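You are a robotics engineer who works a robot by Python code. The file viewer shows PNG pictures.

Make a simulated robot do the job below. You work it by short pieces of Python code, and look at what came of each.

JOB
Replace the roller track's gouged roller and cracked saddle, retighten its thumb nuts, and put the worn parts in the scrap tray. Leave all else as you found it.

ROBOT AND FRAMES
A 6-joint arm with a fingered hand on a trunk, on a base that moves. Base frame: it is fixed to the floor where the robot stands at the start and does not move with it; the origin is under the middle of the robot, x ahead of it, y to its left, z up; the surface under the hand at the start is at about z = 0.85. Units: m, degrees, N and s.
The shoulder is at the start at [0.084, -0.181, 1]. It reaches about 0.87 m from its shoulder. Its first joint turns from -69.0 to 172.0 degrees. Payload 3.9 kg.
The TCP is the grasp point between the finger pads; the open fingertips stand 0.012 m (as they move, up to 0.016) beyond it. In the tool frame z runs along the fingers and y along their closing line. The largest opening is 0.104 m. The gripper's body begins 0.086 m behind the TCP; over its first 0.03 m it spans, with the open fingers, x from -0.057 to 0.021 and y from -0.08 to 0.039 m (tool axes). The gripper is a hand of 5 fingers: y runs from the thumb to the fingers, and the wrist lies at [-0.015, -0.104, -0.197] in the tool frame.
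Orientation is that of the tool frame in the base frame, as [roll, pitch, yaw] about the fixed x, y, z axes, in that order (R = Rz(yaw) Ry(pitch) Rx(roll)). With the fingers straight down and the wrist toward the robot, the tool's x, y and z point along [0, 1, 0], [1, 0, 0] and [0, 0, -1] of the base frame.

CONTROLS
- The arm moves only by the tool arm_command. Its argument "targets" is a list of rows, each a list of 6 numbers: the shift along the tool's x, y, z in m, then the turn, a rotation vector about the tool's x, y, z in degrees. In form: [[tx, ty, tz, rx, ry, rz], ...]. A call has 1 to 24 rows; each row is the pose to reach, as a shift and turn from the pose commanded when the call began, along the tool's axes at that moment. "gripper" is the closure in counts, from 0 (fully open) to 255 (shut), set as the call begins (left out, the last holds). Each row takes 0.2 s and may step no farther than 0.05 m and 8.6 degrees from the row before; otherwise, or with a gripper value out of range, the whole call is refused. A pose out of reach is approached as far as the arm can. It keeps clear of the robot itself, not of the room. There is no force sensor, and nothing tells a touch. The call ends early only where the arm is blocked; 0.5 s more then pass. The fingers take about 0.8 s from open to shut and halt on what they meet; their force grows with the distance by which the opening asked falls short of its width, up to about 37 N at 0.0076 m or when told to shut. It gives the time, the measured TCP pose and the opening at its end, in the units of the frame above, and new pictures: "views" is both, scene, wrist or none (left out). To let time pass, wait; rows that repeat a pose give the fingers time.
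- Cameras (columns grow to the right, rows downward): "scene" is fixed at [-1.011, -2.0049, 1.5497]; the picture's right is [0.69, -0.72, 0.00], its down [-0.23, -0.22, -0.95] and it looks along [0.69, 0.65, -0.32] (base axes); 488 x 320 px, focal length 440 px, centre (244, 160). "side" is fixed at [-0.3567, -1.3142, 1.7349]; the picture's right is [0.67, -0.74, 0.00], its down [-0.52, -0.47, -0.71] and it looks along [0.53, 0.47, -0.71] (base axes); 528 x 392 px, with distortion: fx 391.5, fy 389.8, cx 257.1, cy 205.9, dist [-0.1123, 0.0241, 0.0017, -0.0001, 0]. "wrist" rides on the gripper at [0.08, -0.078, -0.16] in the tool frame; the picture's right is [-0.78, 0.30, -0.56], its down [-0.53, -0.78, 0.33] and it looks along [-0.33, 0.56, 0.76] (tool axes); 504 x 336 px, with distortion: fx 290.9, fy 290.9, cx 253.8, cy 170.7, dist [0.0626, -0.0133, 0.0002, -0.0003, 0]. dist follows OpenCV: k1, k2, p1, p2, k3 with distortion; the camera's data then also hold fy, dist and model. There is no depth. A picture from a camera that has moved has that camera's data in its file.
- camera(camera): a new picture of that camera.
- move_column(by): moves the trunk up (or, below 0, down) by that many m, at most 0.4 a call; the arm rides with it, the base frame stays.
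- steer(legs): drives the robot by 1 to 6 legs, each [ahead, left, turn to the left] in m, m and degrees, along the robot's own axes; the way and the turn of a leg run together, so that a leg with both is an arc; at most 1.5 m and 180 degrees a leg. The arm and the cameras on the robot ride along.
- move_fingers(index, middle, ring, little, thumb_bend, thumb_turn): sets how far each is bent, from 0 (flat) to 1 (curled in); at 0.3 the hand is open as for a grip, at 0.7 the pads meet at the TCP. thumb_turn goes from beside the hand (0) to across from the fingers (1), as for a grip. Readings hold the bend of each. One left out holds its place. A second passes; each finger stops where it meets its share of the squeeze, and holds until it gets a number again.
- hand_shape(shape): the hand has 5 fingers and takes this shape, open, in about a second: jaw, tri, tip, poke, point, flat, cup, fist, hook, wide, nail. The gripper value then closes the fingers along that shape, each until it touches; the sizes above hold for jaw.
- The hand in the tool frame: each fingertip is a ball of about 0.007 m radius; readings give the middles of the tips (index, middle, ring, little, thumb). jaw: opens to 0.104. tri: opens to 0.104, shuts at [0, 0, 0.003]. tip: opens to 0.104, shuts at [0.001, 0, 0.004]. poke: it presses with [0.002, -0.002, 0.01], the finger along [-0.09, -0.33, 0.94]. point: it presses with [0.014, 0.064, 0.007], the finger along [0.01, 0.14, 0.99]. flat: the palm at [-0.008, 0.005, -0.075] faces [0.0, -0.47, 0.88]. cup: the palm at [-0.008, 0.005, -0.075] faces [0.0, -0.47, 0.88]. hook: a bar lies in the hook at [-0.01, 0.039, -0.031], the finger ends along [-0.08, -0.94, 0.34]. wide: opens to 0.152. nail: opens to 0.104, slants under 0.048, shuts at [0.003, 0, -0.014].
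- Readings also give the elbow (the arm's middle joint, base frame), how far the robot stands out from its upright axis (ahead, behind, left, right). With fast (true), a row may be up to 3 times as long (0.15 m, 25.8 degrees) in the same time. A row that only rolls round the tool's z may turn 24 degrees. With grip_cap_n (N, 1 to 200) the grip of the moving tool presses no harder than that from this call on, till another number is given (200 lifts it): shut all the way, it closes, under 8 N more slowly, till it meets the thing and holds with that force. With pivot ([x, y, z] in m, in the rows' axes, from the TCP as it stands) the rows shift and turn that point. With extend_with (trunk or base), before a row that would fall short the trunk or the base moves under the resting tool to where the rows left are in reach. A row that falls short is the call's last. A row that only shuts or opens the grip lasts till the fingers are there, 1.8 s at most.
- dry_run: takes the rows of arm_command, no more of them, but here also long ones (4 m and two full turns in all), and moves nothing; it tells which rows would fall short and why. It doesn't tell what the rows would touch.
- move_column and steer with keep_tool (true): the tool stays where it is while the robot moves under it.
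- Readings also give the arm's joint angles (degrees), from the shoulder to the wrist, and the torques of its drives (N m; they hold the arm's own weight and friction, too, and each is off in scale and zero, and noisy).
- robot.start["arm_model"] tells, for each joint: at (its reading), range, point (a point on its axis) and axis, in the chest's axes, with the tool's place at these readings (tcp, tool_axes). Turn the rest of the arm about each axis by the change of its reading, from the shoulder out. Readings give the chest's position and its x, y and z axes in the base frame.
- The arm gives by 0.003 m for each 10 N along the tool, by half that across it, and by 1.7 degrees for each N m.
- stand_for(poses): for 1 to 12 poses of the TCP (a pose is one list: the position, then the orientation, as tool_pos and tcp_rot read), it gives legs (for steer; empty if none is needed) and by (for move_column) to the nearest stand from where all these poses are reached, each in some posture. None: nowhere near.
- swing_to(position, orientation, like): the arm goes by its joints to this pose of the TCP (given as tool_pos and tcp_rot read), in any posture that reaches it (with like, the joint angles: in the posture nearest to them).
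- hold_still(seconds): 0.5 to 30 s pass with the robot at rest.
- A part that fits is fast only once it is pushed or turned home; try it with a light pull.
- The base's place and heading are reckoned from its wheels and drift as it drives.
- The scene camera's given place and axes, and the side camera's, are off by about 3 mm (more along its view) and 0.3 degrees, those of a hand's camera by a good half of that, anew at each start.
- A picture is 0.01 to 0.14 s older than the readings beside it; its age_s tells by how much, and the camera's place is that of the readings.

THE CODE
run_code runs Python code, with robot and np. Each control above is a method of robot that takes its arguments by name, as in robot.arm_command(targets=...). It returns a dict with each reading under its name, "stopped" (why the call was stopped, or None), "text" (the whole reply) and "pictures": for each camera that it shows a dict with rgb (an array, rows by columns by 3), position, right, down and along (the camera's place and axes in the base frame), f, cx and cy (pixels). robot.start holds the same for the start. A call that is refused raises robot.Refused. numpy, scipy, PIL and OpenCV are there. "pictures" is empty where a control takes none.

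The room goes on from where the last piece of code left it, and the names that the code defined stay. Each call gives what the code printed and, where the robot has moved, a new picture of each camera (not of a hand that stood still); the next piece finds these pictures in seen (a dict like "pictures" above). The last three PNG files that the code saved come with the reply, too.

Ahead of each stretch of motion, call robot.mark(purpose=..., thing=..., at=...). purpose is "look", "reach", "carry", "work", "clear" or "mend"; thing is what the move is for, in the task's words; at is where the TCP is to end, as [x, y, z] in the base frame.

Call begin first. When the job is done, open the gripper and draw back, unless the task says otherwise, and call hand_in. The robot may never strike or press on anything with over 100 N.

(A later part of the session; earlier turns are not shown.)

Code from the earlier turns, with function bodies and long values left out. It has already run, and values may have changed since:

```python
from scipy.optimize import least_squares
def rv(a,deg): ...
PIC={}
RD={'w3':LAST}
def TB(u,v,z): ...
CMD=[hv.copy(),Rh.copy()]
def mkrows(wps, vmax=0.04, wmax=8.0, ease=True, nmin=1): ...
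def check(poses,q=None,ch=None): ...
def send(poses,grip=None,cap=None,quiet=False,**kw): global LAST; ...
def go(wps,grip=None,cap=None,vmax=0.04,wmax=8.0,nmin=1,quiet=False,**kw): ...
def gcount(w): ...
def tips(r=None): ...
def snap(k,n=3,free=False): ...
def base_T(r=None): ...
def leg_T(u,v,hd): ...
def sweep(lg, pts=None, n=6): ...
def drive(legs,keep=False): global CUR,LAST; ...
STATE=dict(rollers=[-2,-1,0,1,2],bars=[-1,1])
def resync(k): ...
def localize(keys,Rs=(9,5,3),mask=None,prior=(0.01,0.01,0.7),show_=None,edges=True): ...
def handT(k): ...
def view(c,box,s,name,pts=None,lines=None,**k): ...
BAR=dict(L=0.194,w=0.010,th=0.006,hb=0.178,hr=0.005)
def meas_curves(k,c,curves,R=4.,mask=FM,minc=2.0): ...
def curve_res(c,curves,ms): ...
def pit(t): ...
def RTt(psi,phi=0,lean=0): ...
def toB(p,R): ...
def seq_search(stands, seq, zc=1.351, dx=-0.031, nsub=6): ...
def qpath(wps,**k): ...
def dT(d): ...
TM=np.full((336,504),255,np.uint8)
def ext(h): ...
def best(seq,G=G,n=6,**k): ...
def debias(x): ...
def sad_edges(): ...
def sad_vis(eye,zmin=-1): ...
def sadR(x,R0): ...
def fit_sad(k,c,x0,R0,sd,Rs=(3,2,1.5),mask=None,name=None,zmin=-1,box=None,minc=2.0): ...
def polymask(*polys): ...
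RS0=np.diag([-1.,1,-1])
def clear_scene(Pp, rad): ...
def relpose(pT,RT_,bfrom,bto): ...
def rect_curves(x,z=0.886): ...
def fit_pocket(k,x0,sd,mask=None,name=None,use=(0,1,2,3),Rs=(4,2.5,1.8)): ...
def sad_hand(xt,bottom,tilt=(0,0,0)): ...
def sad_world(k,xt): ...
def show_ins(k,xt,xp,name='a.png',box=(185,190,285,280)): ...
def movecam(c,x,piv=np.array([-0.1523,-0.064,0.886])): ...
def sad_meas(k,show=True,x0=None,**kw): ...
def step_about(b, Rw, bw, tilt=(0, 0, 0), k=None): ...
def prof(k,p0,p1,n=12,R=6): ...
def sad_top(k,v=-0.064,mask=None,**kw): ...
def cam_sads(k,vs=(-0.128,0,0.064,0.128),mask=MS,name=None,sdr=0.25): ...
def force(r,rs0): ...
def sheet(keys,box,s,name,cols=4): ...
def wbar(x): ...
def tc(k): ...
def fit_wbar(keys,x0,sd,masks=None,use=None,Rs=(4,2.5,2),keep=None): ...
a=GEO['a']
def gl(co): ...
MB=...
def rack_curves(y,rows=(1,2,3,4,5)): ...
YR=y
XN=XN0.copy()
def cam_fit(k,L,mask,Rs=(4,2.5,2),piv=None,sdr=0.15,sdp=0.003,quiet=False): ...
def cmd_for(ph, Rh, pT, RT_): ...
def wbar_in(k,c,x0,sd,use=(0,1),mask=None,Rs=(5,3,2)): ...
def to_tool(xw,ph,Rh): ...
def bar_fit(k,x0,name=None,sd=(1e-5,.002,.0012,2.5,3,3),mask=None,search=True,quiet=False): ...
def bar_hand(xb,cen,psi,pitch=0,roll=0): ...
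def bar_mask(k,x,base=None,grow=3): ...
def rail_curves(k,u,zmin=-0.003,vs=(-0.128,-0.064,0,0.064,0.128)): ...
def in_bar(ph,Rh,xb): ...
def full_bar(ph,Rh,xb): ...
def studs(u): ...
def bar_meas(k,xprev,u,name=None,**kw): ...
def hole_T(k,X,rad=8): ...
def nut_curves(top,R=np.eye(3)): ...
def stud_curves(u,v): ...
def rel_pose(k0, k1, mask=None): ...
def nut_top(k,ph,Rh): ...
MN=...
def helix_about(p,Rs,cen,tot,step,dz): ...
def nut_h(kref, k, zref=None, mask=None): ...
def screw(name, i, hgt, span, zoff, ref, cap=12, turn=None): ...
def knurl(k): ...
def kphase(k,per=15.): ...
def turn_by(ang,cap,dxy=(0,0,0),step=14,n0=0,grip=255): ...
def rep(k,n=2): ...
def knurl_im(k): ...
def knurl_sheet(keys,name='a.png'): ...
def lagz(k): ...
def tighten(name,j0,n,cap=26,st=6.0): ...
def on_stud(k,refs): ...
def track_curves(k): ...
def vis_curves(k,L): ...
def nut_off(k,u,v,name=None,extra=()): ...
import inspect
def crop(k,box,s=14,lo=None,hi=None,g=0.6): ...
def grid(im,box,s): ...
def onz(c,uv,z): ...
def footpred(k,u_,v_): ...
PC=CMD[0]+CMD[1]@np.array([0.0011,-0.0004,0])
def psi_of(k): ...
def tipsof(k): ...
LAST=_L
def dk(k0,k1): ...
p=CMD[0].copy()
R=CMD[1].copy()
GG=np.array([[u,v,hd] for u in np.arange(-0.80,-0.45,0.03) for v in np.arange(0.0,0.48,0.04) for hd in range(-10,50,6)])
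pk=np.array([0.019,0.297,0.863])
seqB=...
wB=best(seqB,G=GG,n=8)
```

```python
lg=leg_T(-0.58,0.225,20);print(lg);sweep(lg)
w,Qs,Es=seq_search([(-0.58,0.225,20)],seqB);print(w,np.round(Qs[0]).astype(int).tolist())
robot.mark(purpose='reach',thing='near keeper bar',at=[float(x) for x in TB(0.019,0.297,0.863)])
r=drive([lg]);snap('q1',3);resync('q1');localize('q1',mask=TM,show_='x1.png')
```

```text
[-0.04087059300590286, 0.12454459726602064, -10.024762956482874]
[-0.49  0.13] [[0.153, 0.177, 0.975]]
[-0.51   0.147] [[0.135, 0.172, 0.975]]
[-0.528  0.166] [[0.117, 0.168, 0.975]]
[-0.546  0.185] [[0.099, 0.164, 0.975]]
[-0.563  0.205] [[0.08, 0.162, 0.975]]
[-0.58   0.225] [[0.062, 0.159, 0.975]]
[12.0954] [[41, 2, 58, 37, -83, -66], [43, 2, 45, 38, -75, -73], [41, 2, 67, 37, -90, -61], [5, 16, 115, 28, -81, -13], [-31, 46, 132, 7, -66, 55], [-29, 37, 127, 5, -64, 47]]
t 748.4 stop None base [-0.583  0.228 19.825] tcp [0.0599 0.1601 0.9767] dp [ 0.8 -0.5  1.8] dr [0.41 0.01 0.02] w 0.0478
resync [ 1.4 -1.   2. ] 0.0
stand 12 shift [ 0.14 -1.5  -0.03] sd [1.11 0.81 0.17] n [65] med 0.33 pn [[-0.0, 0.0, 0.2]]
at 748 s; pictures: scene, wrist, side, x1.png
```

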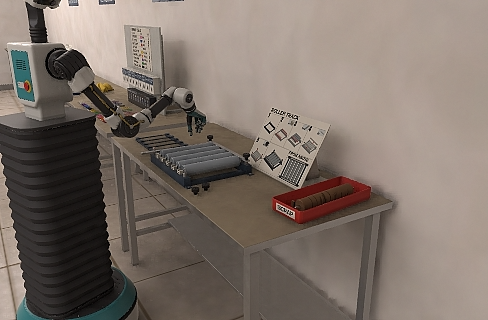

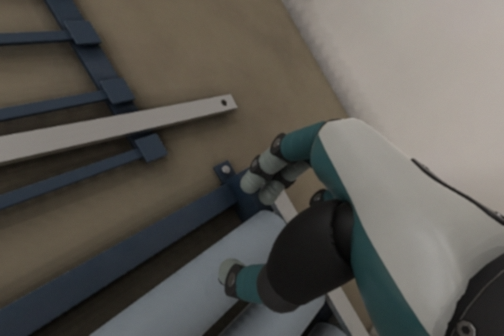

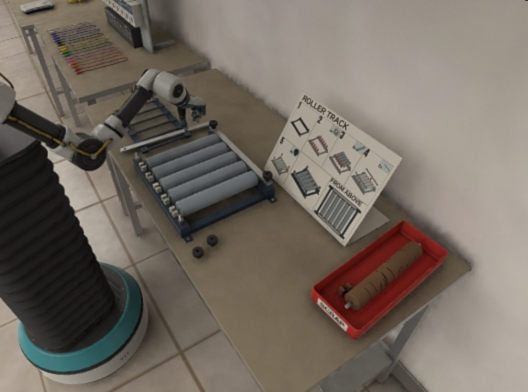

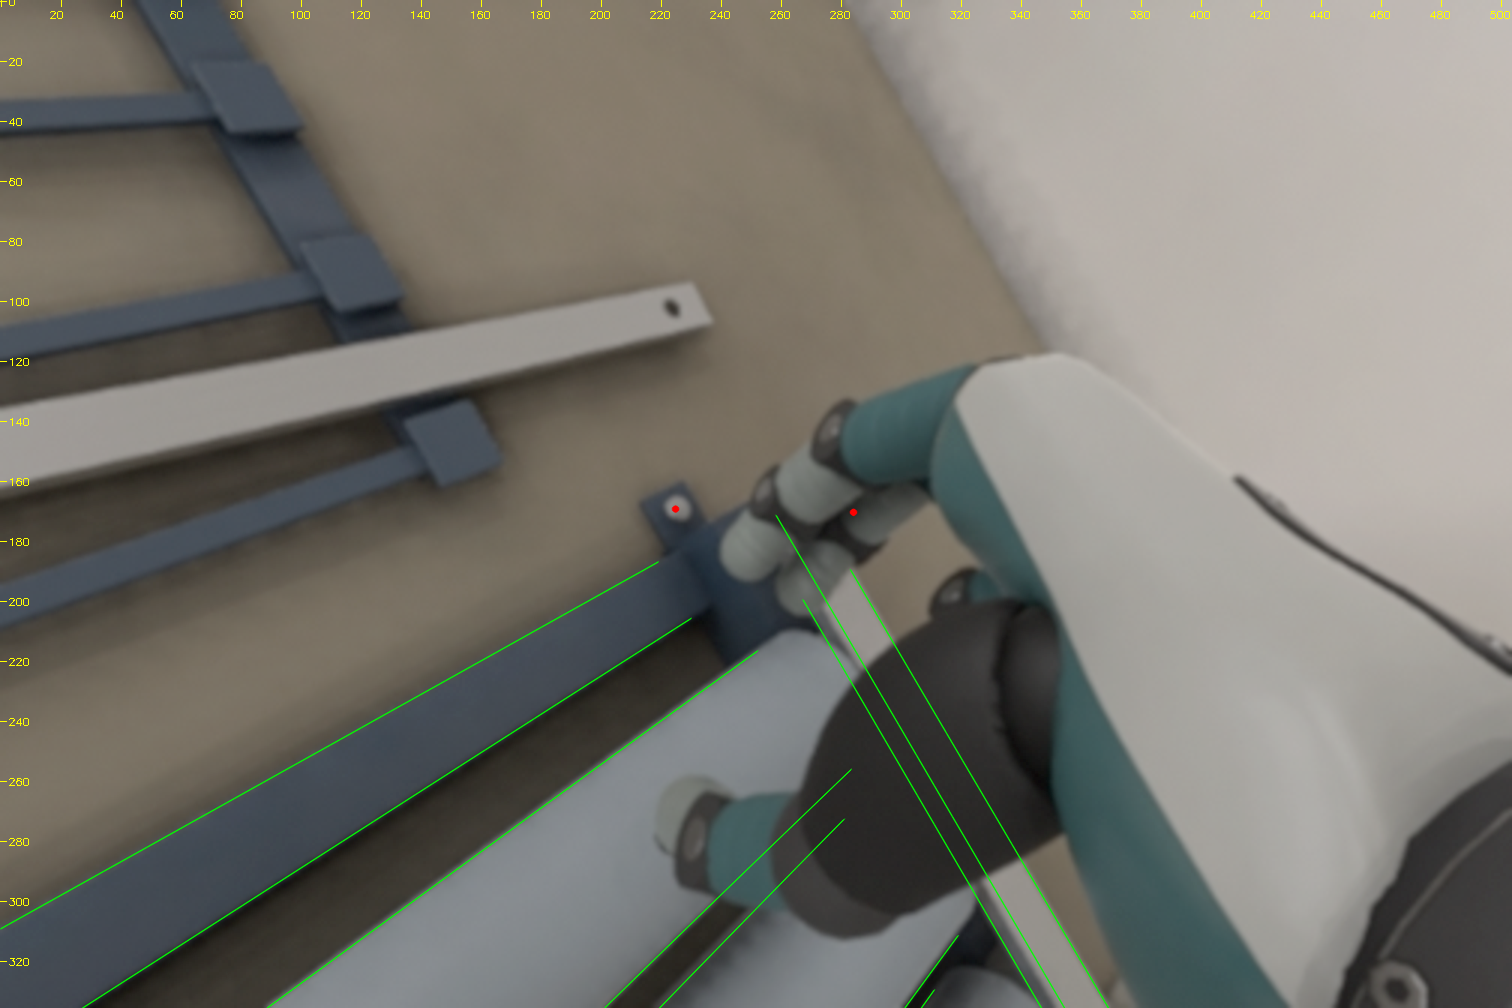

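```python
def rod_curves(y):
    v0,pt,z,w,yaw=y;s=np.linspace(-0.08,0.06,40);o=np.ones(40);R=rv([0,0,1],yaw)
    return [(np.c_[s,(v0+i*pt+sg*w)*o,z*o]-[0,0.3,0])@R.T+[0,0.3,0] for i in (0,1,2) for sg in (-1,1)]
keys=['q1','n14','flc_f0','flc_u7','n13','n9','flc_t5a']
y=np.array([0.2633,0.0655,0.859,0.005,0]);cs={k:tc(k) for k in keys};y0=y.copy()
for R_ in (4,3,2):
    MS_={k:meas_curves(k,cs[k],rod_curves(y),R_,MN) for k in keys}
    def res(y):
        r=np.concatenate([curve_res(cs[k],rod_curves(y),MS_[k]) for k in keys])/max(R_/2.5,1);return np.r_[np.sign(r)*0.6*np.sqrt(np.log1p((r/0.5)**2)),(y-y0)/[.003,.002,.01,.003,1]]
    y=least_squares(res,y,x_scale=[.001]*4+[.2]).x
print(np.round(y*[1e3,1e3,1e3,1e3,1],2))
view(tc('q1'),(0,0,260,220),6,'x1.png',lines=rod_curves(y)+rack_curves(YR,(0,1,2))+wbar(XN)[:4])
view(tc('n9'),(60,0,330,200),6,'x2.png',lines=rod_curves(y)+rack_curves(YR,(0,1,2))+wbar(XN)[:4])
```

```text
[267.69  67.51 852.24   4.89  -0.01]
at 748 s; pictures: x1.png, x2.png
```

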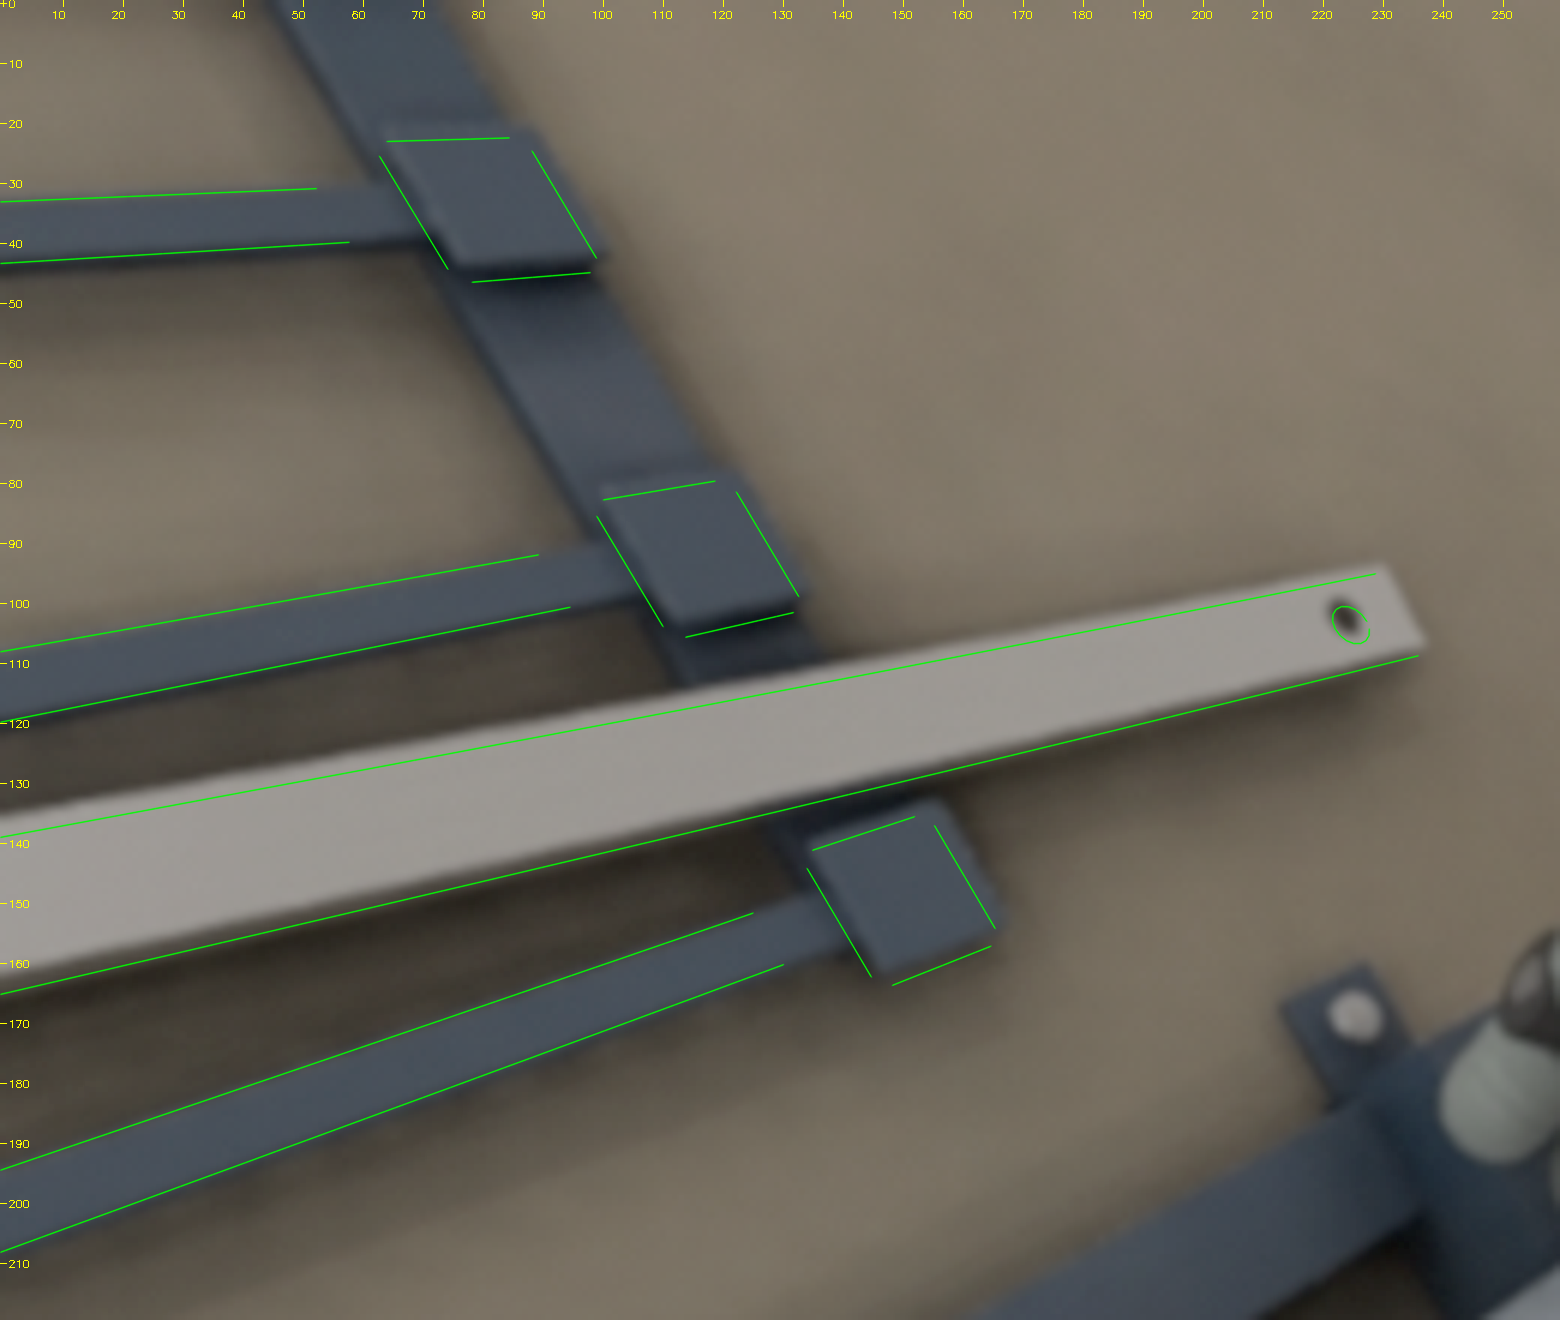

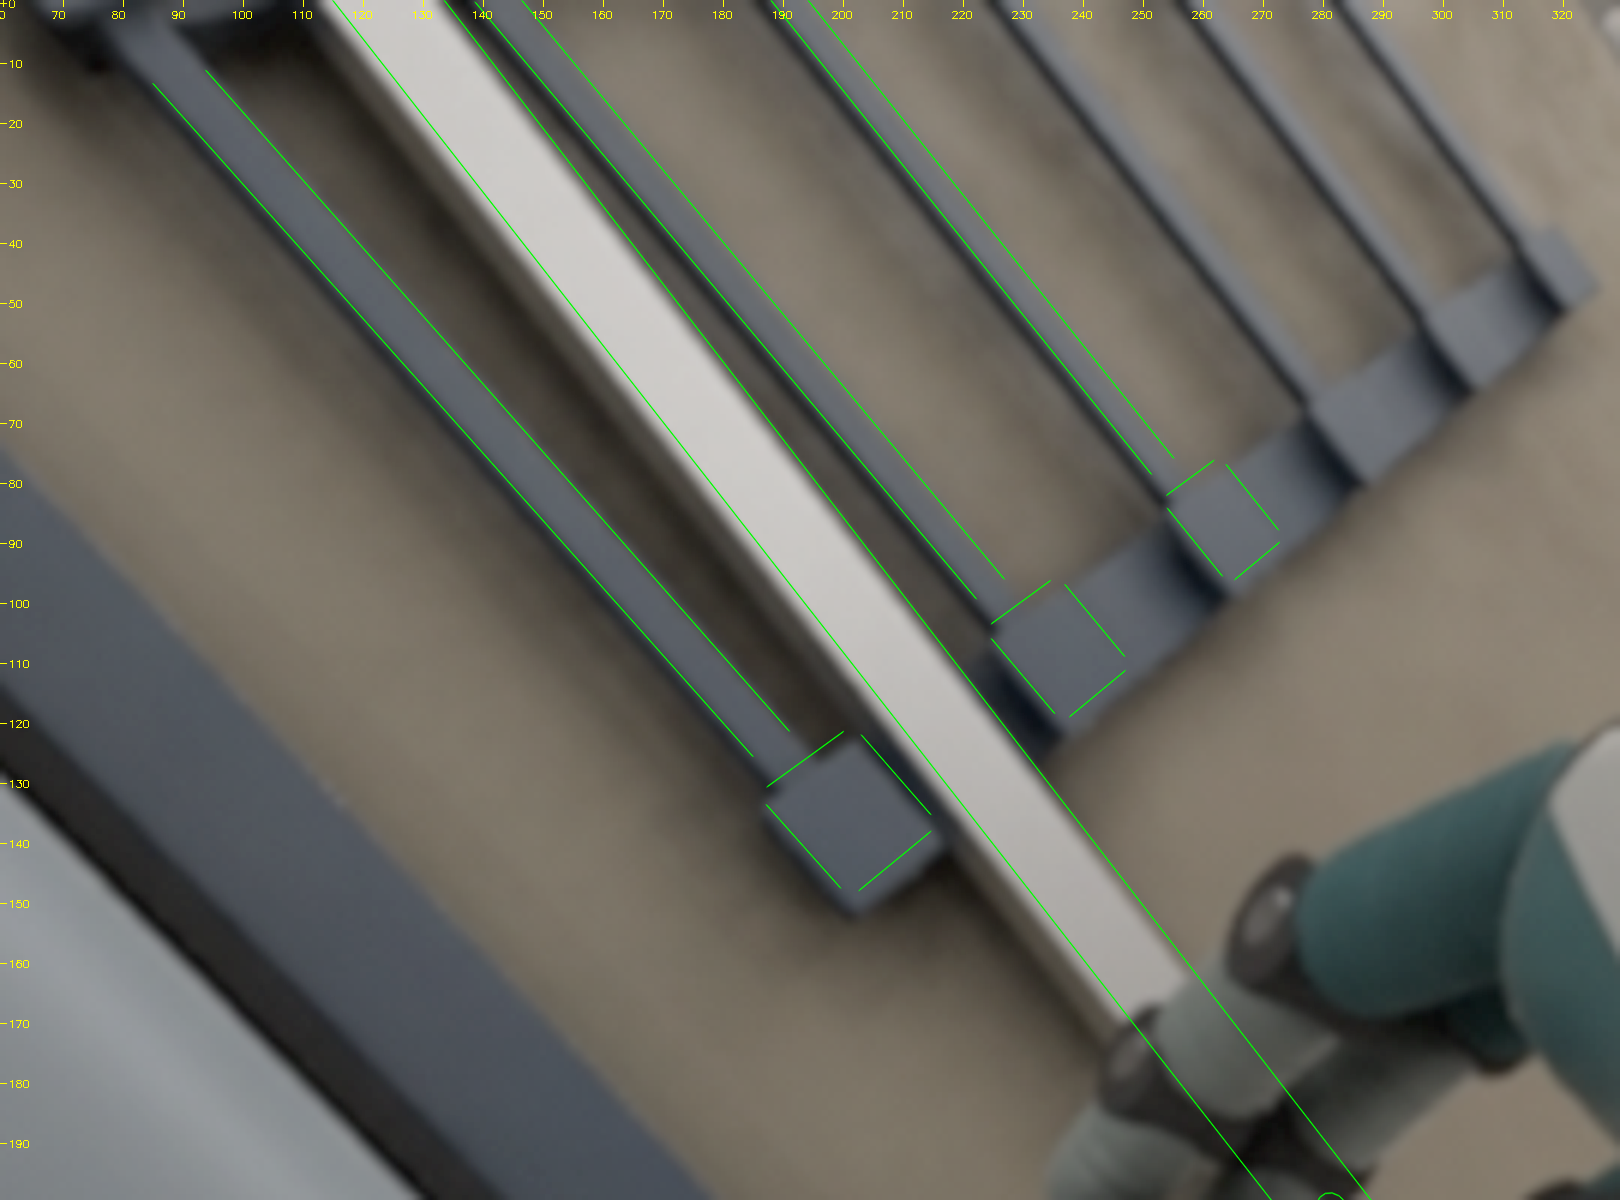

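```python
Rg=RTt(86.2,0,-2)
wp=[toB([0.03,0.265,0.955],RTt(75,0,-2)),toB([0.019,0.297,0.915],Rg),toB([0.019,0.297,0.888],Rg)]
print(check(mkrows(wp)))
r=go(wp,grip=gcount(0.027),cap=12)
snap('q2',3)
c1,ph,Rh=cam_fit('q2',rack_curves(YR,(0,1,2,3))+vis_curves('q2',track_curves('q2')),MB)
print(np.round(ph,4),np.round(handT('q2')[0],4),np.round(tips()*1e3,1).tolist())
xw=wbar_in('q2',c1,XN,[1e-4,.003,.002,1.5])
view(c1,(0,0,400,336),4,'x1.png',lines=rack_curves(YR,(0,1,2,3))+wbar(xw)[:3]+vis_curves('q2',track_curves('q2')),ticks=20)
```

```text
{'margin': 24.6, 'elbow': -0.096, 'err': 0.0, 'q': [41.0, 2.0, 55.0, 37.0, -80.0, -69.0]}
t 750.6 stop None dp mm [1.2 0.4 1.6] dr [0.3 0.2 0.2] w 0.0285 at [0.02   0.2977 0.8896]
cam [-2.27 -1.01 -0.69] [-0.03 -0.01  0.04] sd [0.14 0.17 0.3 ] [0.11 0.12 0.06] 108
[0.0179 0.2961 0.8888] [0.0201 0.2971 0.8895] [[9.6, 20.8, 3.6], [-7.5, 20.5, 3.1], [0.4, -21.8, 3.1]]
wbar [ 17.44 296.23 865.73  -3.94] 100
at 751 s; pictures: scene, wrist, side, x1.png
```

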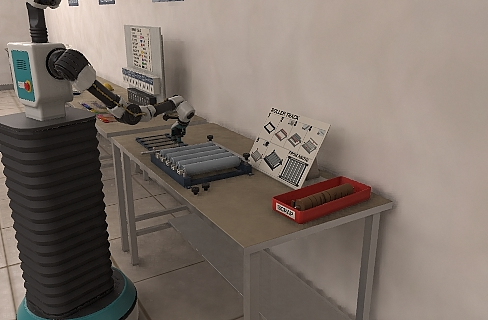

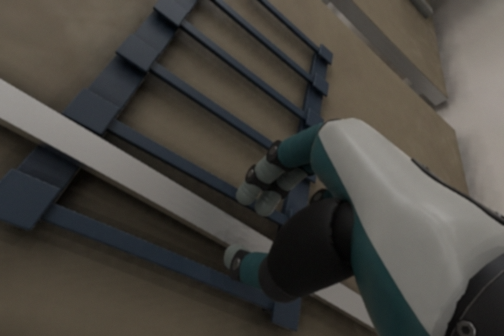

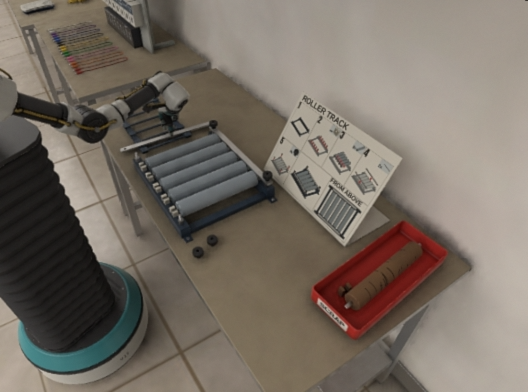

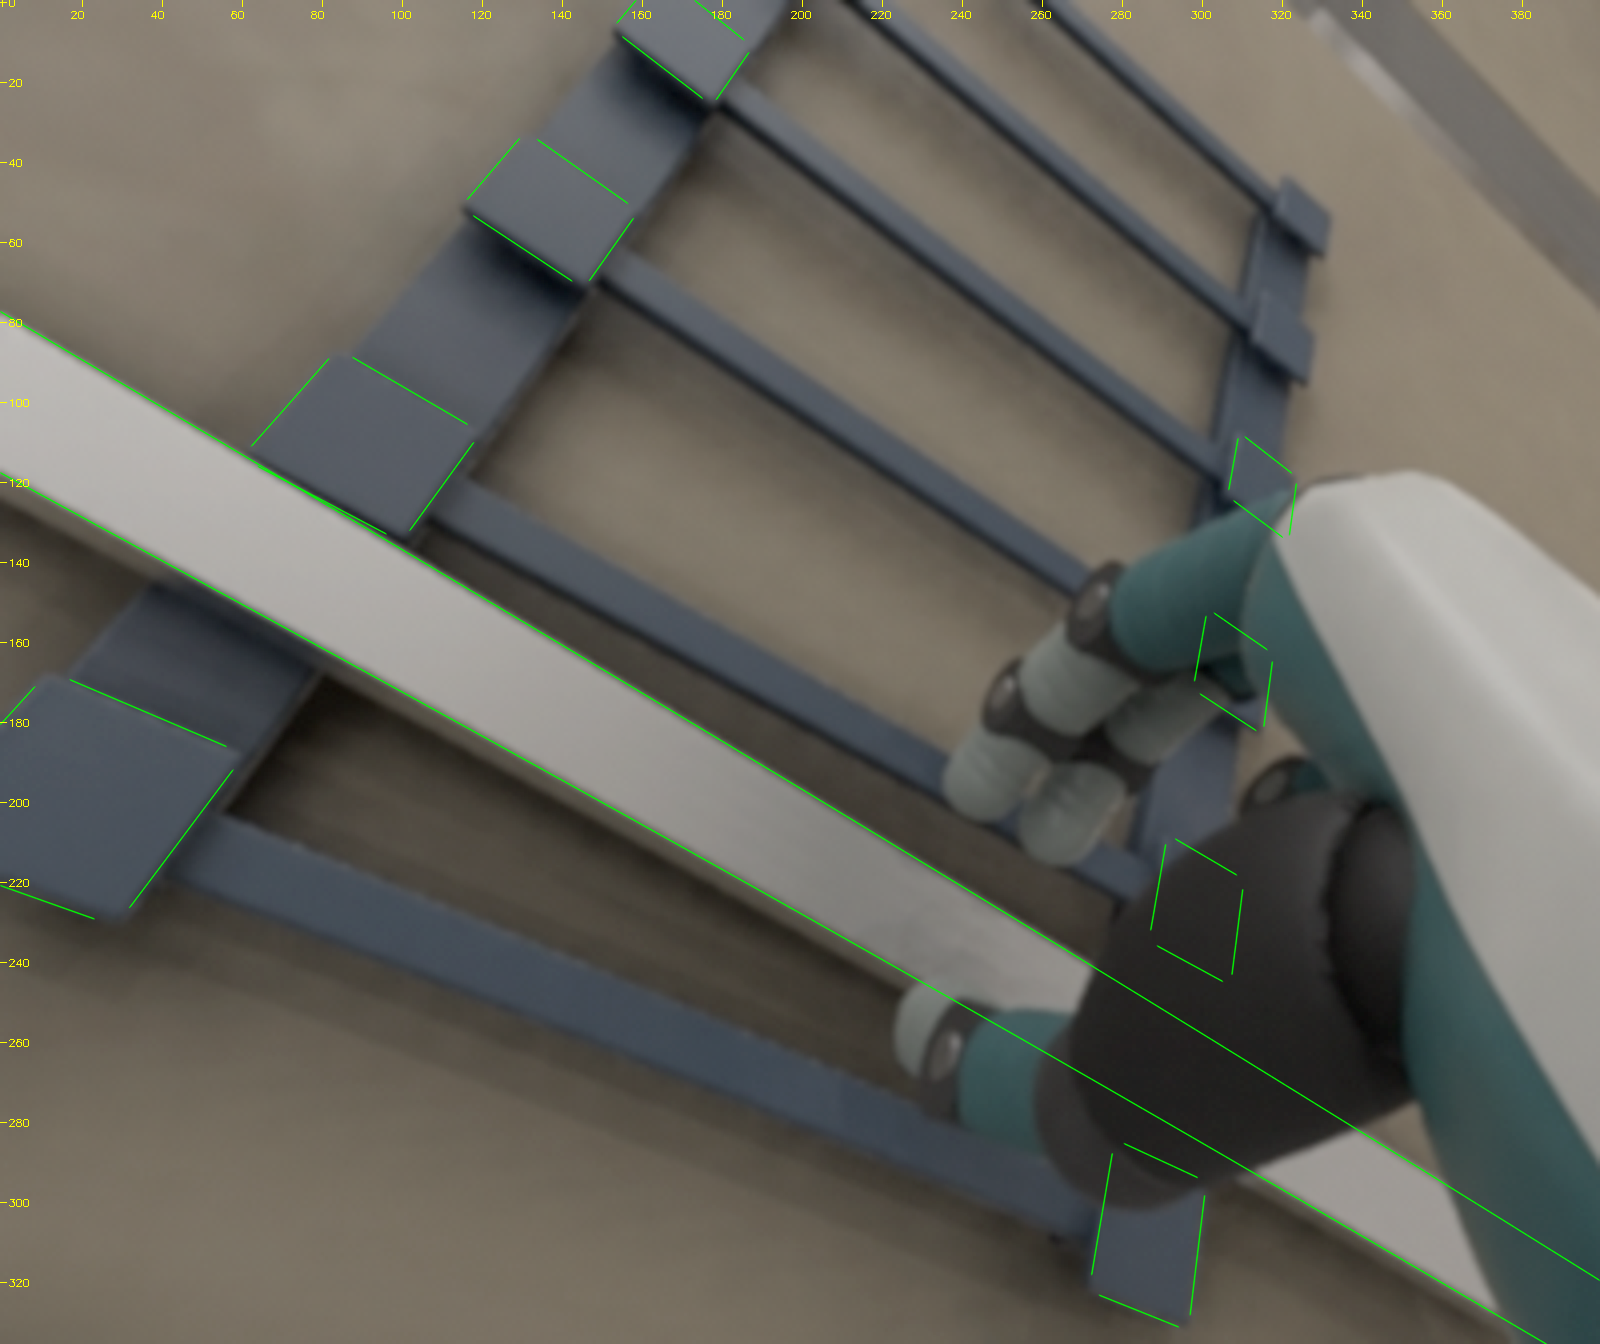

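```python
XB=np.array([0.0168,0.2971,0.8637,-3.94])
pc,Rc=cmd_for(ph,Rh,[0.0172,0.2971,0.8622],RTt(86.06,0,-2))
r=go([(pc+[0,0,0.012],Rc),(pc,Rc)],grip=gcount(0.0238),vmax=0.012)
snap('q3',3)
c1,ph,Rh=cam_fit('q3',rack_curves(YR,(0,1,2,3)),MB)
print(np.round(ph,4),np.round(handT('q3')[0],4),np.round(tips()*1e3,1).tolist(),force(LAST,[RD['q2']])[0])
xw=wbar_in('q3',c1,XB,[1e-4,.003,.0003,1.5])
view(c1,(0,0,400,336),4,'x1.png',lines=rack_curves(YR,(0,1,2,3))+wbar(xw)[:3],ticks=20)
```

```text
t 751.7 stop None dp mm [2.3 1.3 5. ] dr [ 0.4 -0.2 -0. ] w 0.0228 at [0.0201 0.2999 0.8664]
cam [-2.16 -1.74 -1.59] [-0.01 -0.02 -0.04] sd [0.11 0.16 0.25] [0.1  0.11 0.06] 84
[0.0183 0.2976 0.8654] [0.0204 0.2993 0.867 ] [[9.2, 18.6, 3.3], [-9.0, 17.7, 3.3], [0.5, -20.1, 2.7]] [-0.4 -1.1  5.2]
wbar [ 16.8  297.28 863.8   -3.95] 79
at 752 s; pictures: scene, wrist, side, x1.png
```

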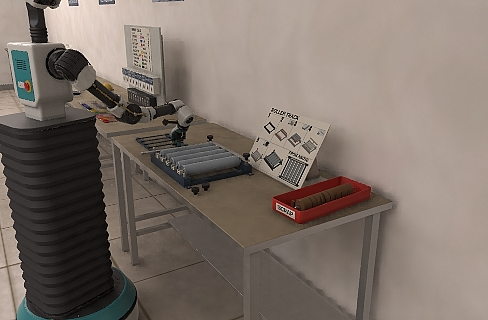

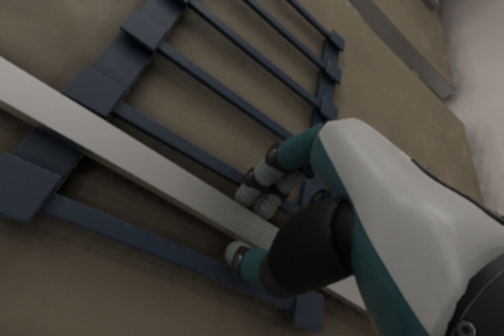

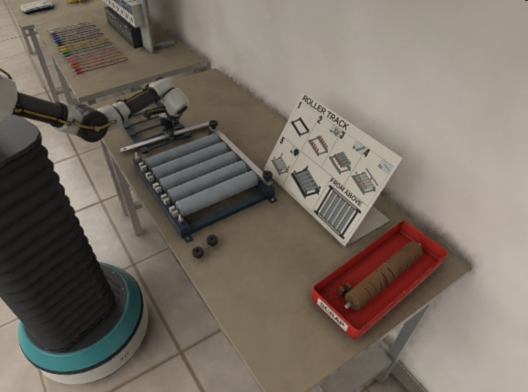

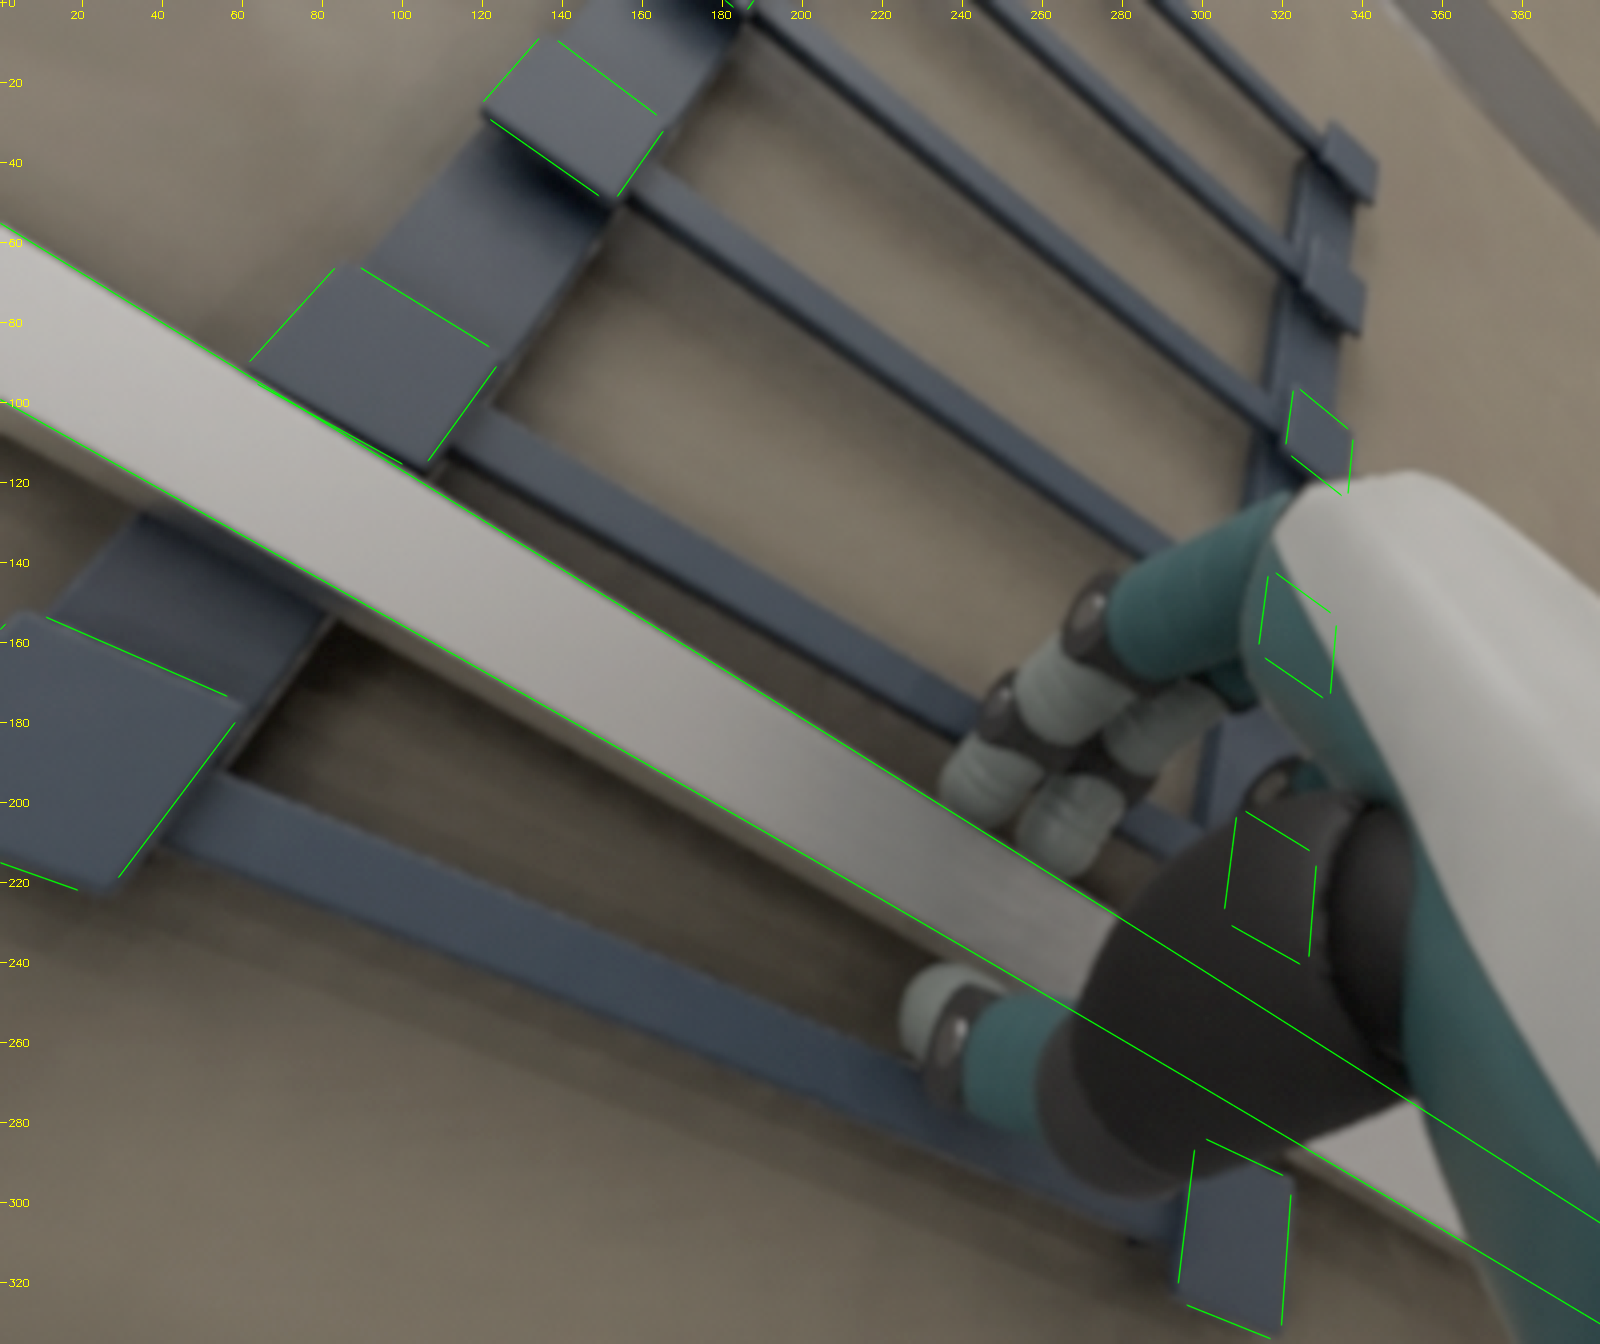

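```python
T5=np.array(LAST['fingertips']);print(np.round(T5*1e3,1));print(np.round((ph+T5@Rh.T)*1e3,1))
print({k_:v_ for k_,v_ in LAST.items() if 'bend' in k_ or 'finger' in k_ and k_!='fingertips'})
print({k_:v_ for k_,v_ in RD['q2'].items() if 'bend' in k_ or 'finger' in k_ and k_!='fingertips'})
cs={'q3':c1,'q2':cam_fit('q2',rack_curves(YR,(0,1,2,3)),MB)[0]};keys=list(cs)
y=np.array([0.2633,0.0655,0.858,0.005,0]);y0=y.copy()
def rod_curves(y):
    v0,pt,z,w,yaw=y;s=np.linspace(-0.08,0.06,40);o=np.ones(40);R=rv([0,0,1],yaw)
    return [(np.c_[s,(v0+i*pt+sg*w)*o,z*o]-[0,0.3,0])@R.T+[0,0.3,0] for i in (0,1,2,3) for sg in (-1,1)]
for R_ in (3,2,2):
    MS_={k:meas_curves(k,cs[k],rod_curves(y),R_,MB) for k in keys}
    def res(y):
        r=np.concatenate([curve_res(cs[k],rod_curves(y),MS_[k]) for k in keys])/max(R_/2.5,1);return np.r_[np.sign(r)*0.6*np.sqrt(np.log1p((r/0.5)**2)),(y-y0)/[.0003,.0002,.01,.003,.2]]
    y=least_squares(res,y,x_scale=[.001]*4+[.2]).x
print(np.round(y*[1e3,1e3,1e3,1e3,1],2))
view(c1,(180,150,330,290),10,'x1.png',lines=rod_curves(y)+wbar(xw)[:2],pts=ph+T5@Rh.T,ticks=10)
```

```text
[[  9.2  18.6   3.3]
 [ -9.   17.7   3.3]
 [-25.2  -6.8 -54.7]
 [-37.   -7.8 -62.1]
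 [  0.5 -20.1   2.7]]
[[ 10.5 316.9 862.8]
 [ 28.6 314.7 862.8]
 [ 42.5 286.8 919.9]
 [ 54.1 284.7 927.3]
 [ 16.3 277.7 861.9]]
{'bend': [0.61, 0.63, 0.95, 0.96, 0.61, 1.0]}
{'bend': [0.6, 0.6, 0.95, 0.96, 0.59, 1.0]}
cam [-2.27 -1.01 -0.69] [-0.03 -0.01  0.04] sd [0.14 0.17 0.3 ] [0.11 0.12 0.06] 108
[263.58  65.11 860.69   4.65  -0.06]
at 752 s; pictures: x1.png
```

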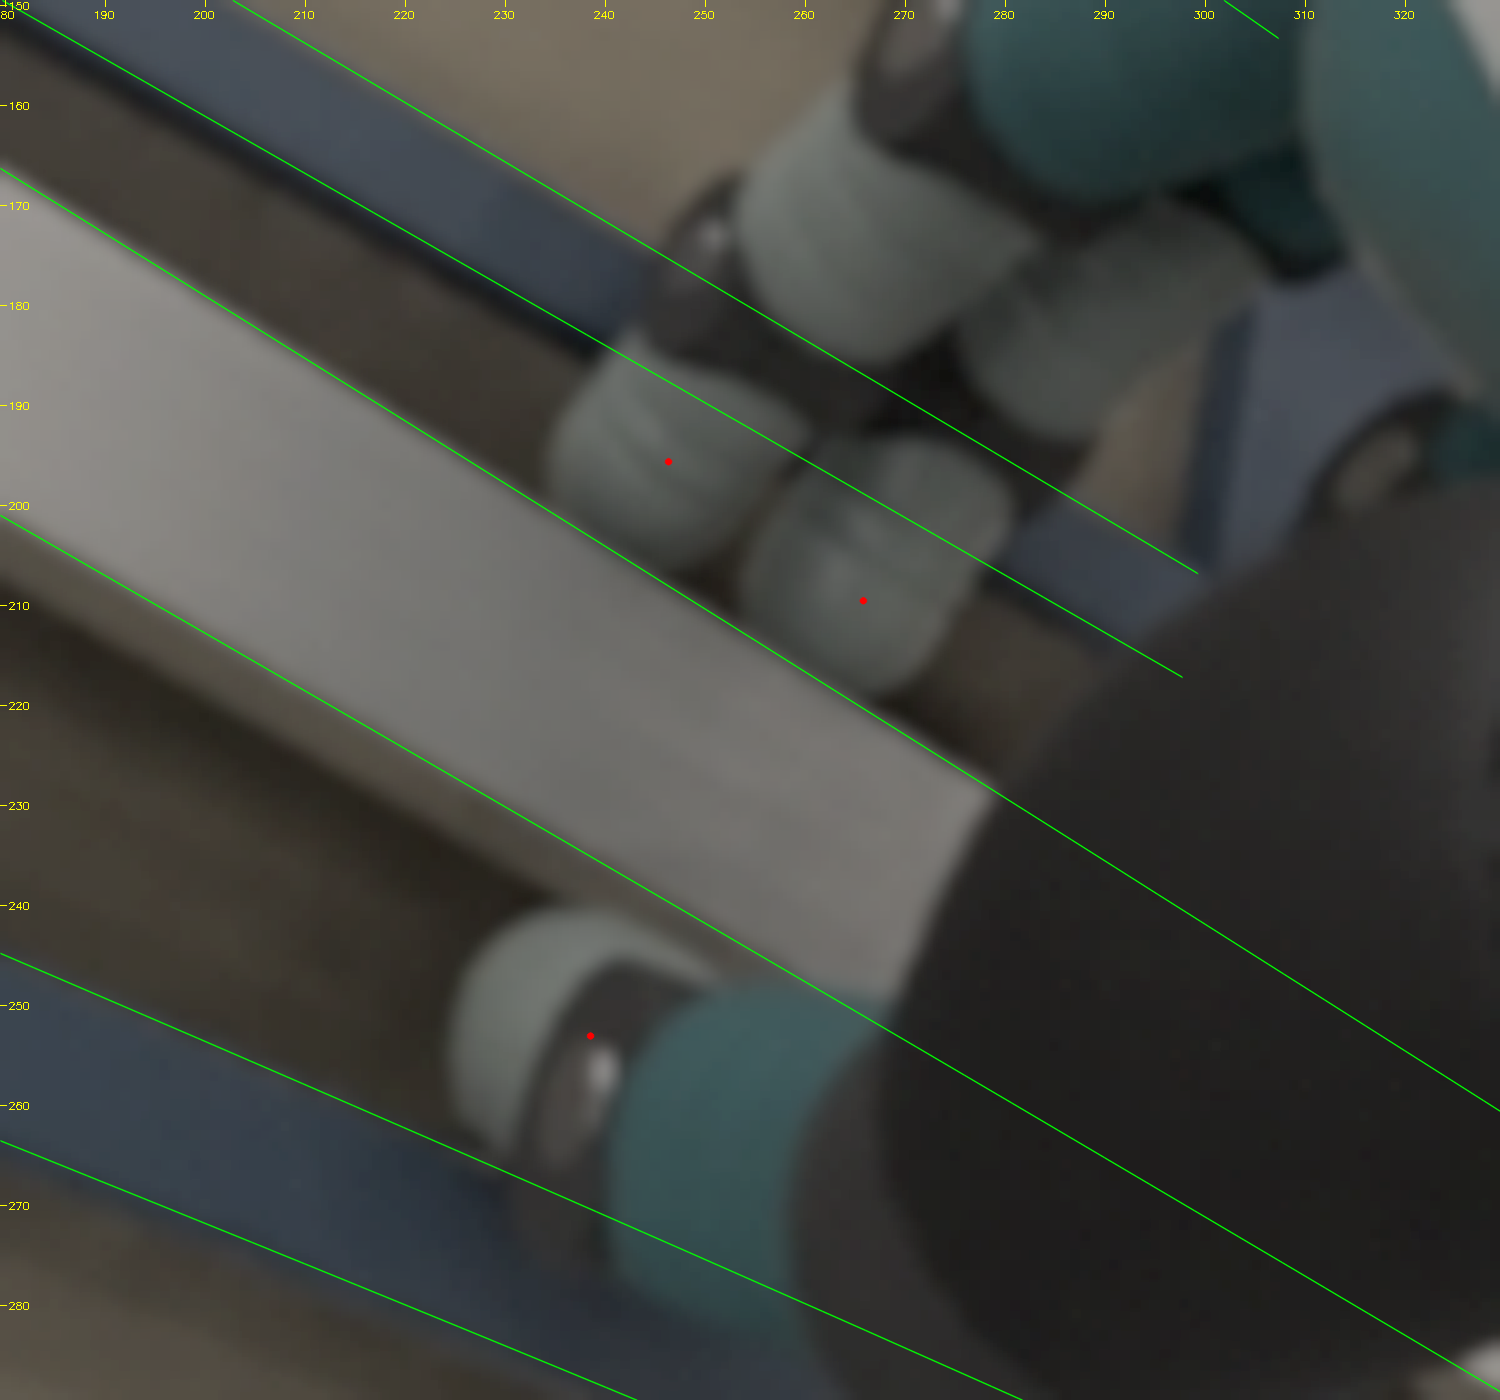

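```python
r=go([(CMD[0]+dT([-0.0004,-0.0005,-0.0005]),CMD[1])],grip=gcount(0.0203),nmin=2)
snap('q4',3)
c1,ph,Rh=cam_fit('q4',rack_curves(YR,(0,1,2,3)),MB)
T5=np.array(LAST['fingertips'])[[0,1,4]]
print(np.round(ph,4),np.round(T5*1e3,1).tolist(),np.round((ph+T5@Rh.T)*1e3,1).tolist(),force(LAST,[RD['q2']])[0])
xw=wbar_in('q4',c1,XB,[1e-4,.003,.0003,1.5])
view(c1,(180,150,330,290),8,'x1.png',lines=rod_curves(y)+wbar(xw)[:2],pts=ph+T5@Rh.T,ticks=10)
```

```text
t 752.9 stop None dp mm [2.9 0.2 4.7] dr [ 0.2 -0.2 -0.1] w 0.0197 at [0.0206 0.2985 0.8656]
cam [-2.05 -1.13 -2.02] [ 0.06 -0.06 -0.02] sd [0.11 0.17 0.24] [0.1  0.11 0.06] 88
[0.0182 0.2971 0.8639] [[9.2, 16.3, 4.0], [-8.3, 15.5, 3.6], [0.9, -14.4, 1.5]] [[10.3, 314.2, 860.4], [27.7, 312.1, 860.9], [16.3, 282.9, 861.8]] [1.9 0.4 4.1]
wbar [ 16.8  297.12 863.79  -3.98] 79
at 753 s; pictures: scene, wrist, side, x1.png
```

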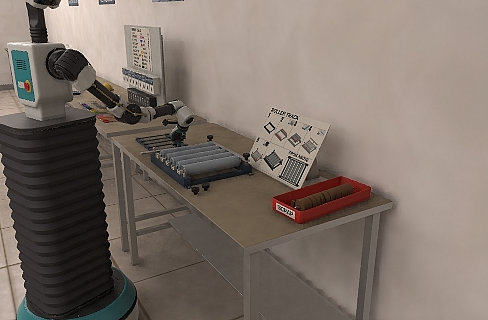

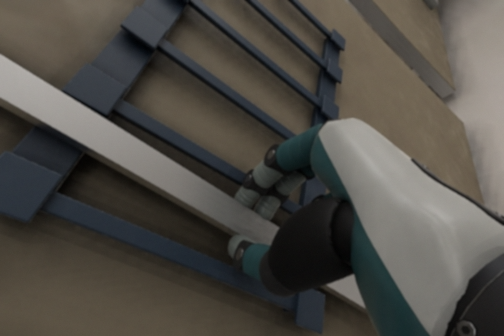

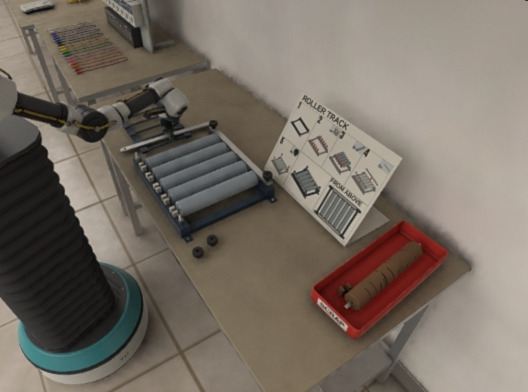

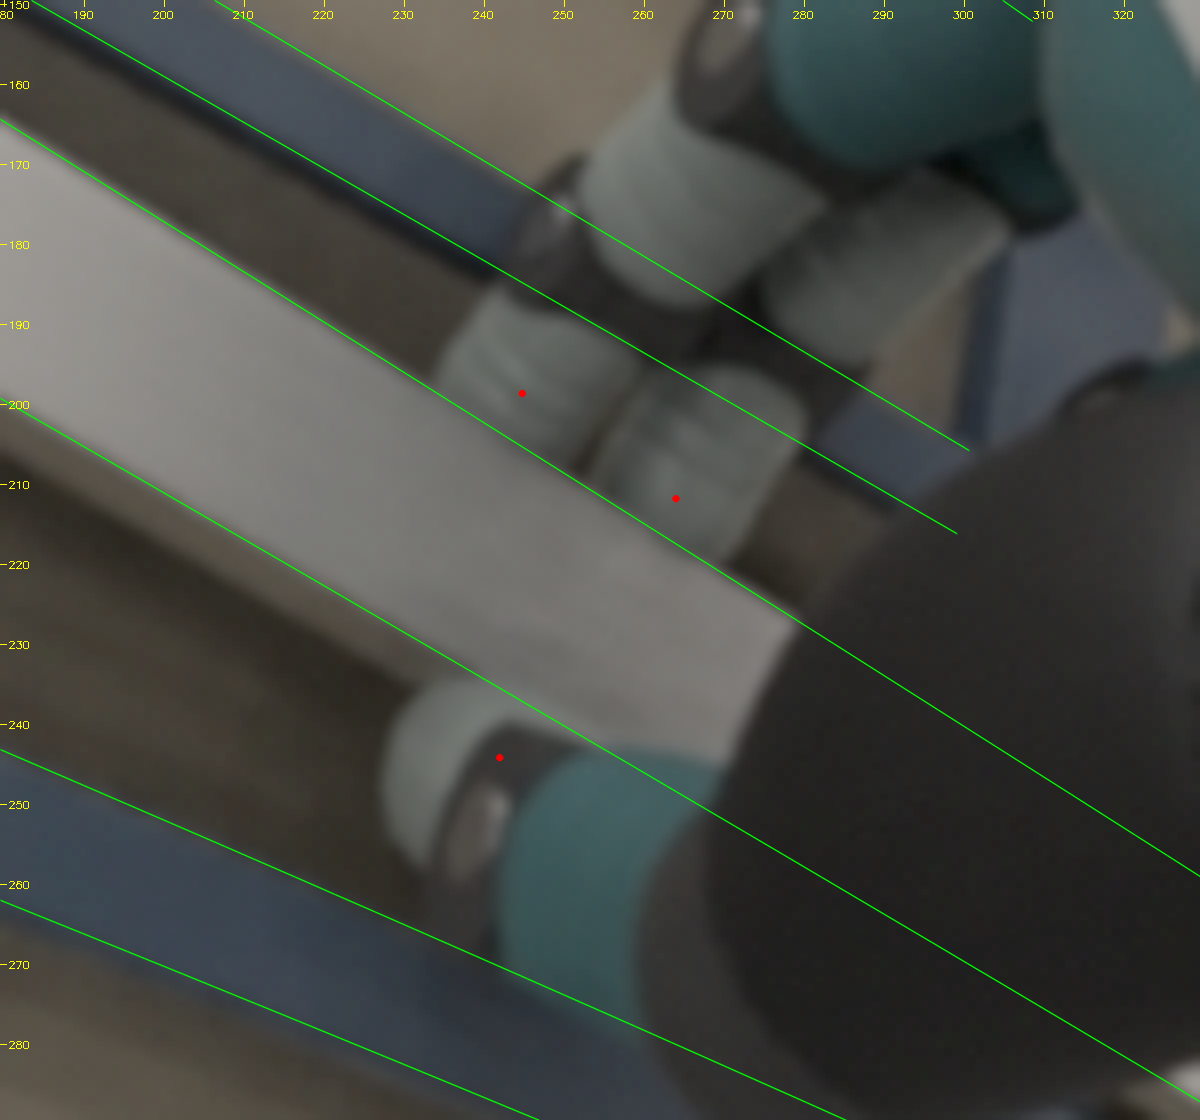

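```python
xb0=to_tool(xw,ph,Rh);print('now',np.round(xb0*[1e3,1e3,1e3,1,1,1],2));print(bar_fit('q4',xb0))
for n_ in ['XF0','XF2','XF3','BIAS','XN0']: print(n_,np.round(np.array(globals()[n_],float),4))
ks=[k for k in PIC if k in RD and 520<RD[k]['clock']<590];print([(k,RD[k]['clock'],RD[k]['grip_width']) for k in ks])
```

```text
now [ 1.41 -0.12  0.08  2.16  0.43 -0.3 ]
q4 bar [ 1.41  0.36  0.83  2.17 -0.07 -0.11] sd [0.01 0.31 0.71 0.39 0.46 0.2 ] [34 40 42] med 0.09
[ 0.0014  0.0004  0.0008  2.1716 -0.069  -0.1107]
XF0 [ 0.0338  0.2642  0.8707 -0.3983]
XF2 [0.0328 0.2617 0.8707 0.0369]
XF3 [0.0328 0.2592 0.8707 1.911 ]
BIAS [ 0.     -0.0005 -0.0014  0.8886 -0.3826  0.1195]
XN0 [ 0.0174  0.2967  0.8646 -3.8147]
[('s10', 521.0, 0.0254), ('s11', 523.6, 0.024), ('s12', 525.3, 0.0253), ('s13', 525.3, 0.0253), ('s14', 527.0, 0.0253), ('s15', 528.0, 0.0253), ('s16', 529.5, 0.0259), ('s17', 531.3, 0.0233), ('s18', 533.1, 0.0215), ('s19', 534.8, 0.0213), ('s20', 536.3, 0.0222), ('s21', 537.4, 0.0217), ('s22', 540.0, 0.0432), ('r60', 542.7, 0.0491), ('r61', 544.3, 0.0491), ('r62', 547.4, 0.0426), ('r63', 548.9, 0.0426), ('r64', 550.6, 0.0424), ('r65', 554.9, 0.0502), ('r66', 556.8, 0.0503), ('r67', 559.2, 0.0442), ('r68', 561.2, 0.0433), ('r69', 562.4, 0.0433), ('r70', 564.4, 0.0513), ('b0', 570.1, 0.0268), ('b1', 571.5, 0.0268), ('b2', 573.1, 0.0267), ('b3', 574.7, 0.0166), ('b4', 575.8, 0.0157), ('b5', 580.4, 0.016), ('b6', 582.4, 0.016), ('b7', 583.7, 0.016), ('b8', 584.7, 0.016), ('b9', 585.3, 0.0162), ('b10', 586.8, 0.0419), ('n0', 588.5, 0.044), ('n1', 589.8, 0.044)]
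at 753 s; pictures: none, as the robot has not moved
```

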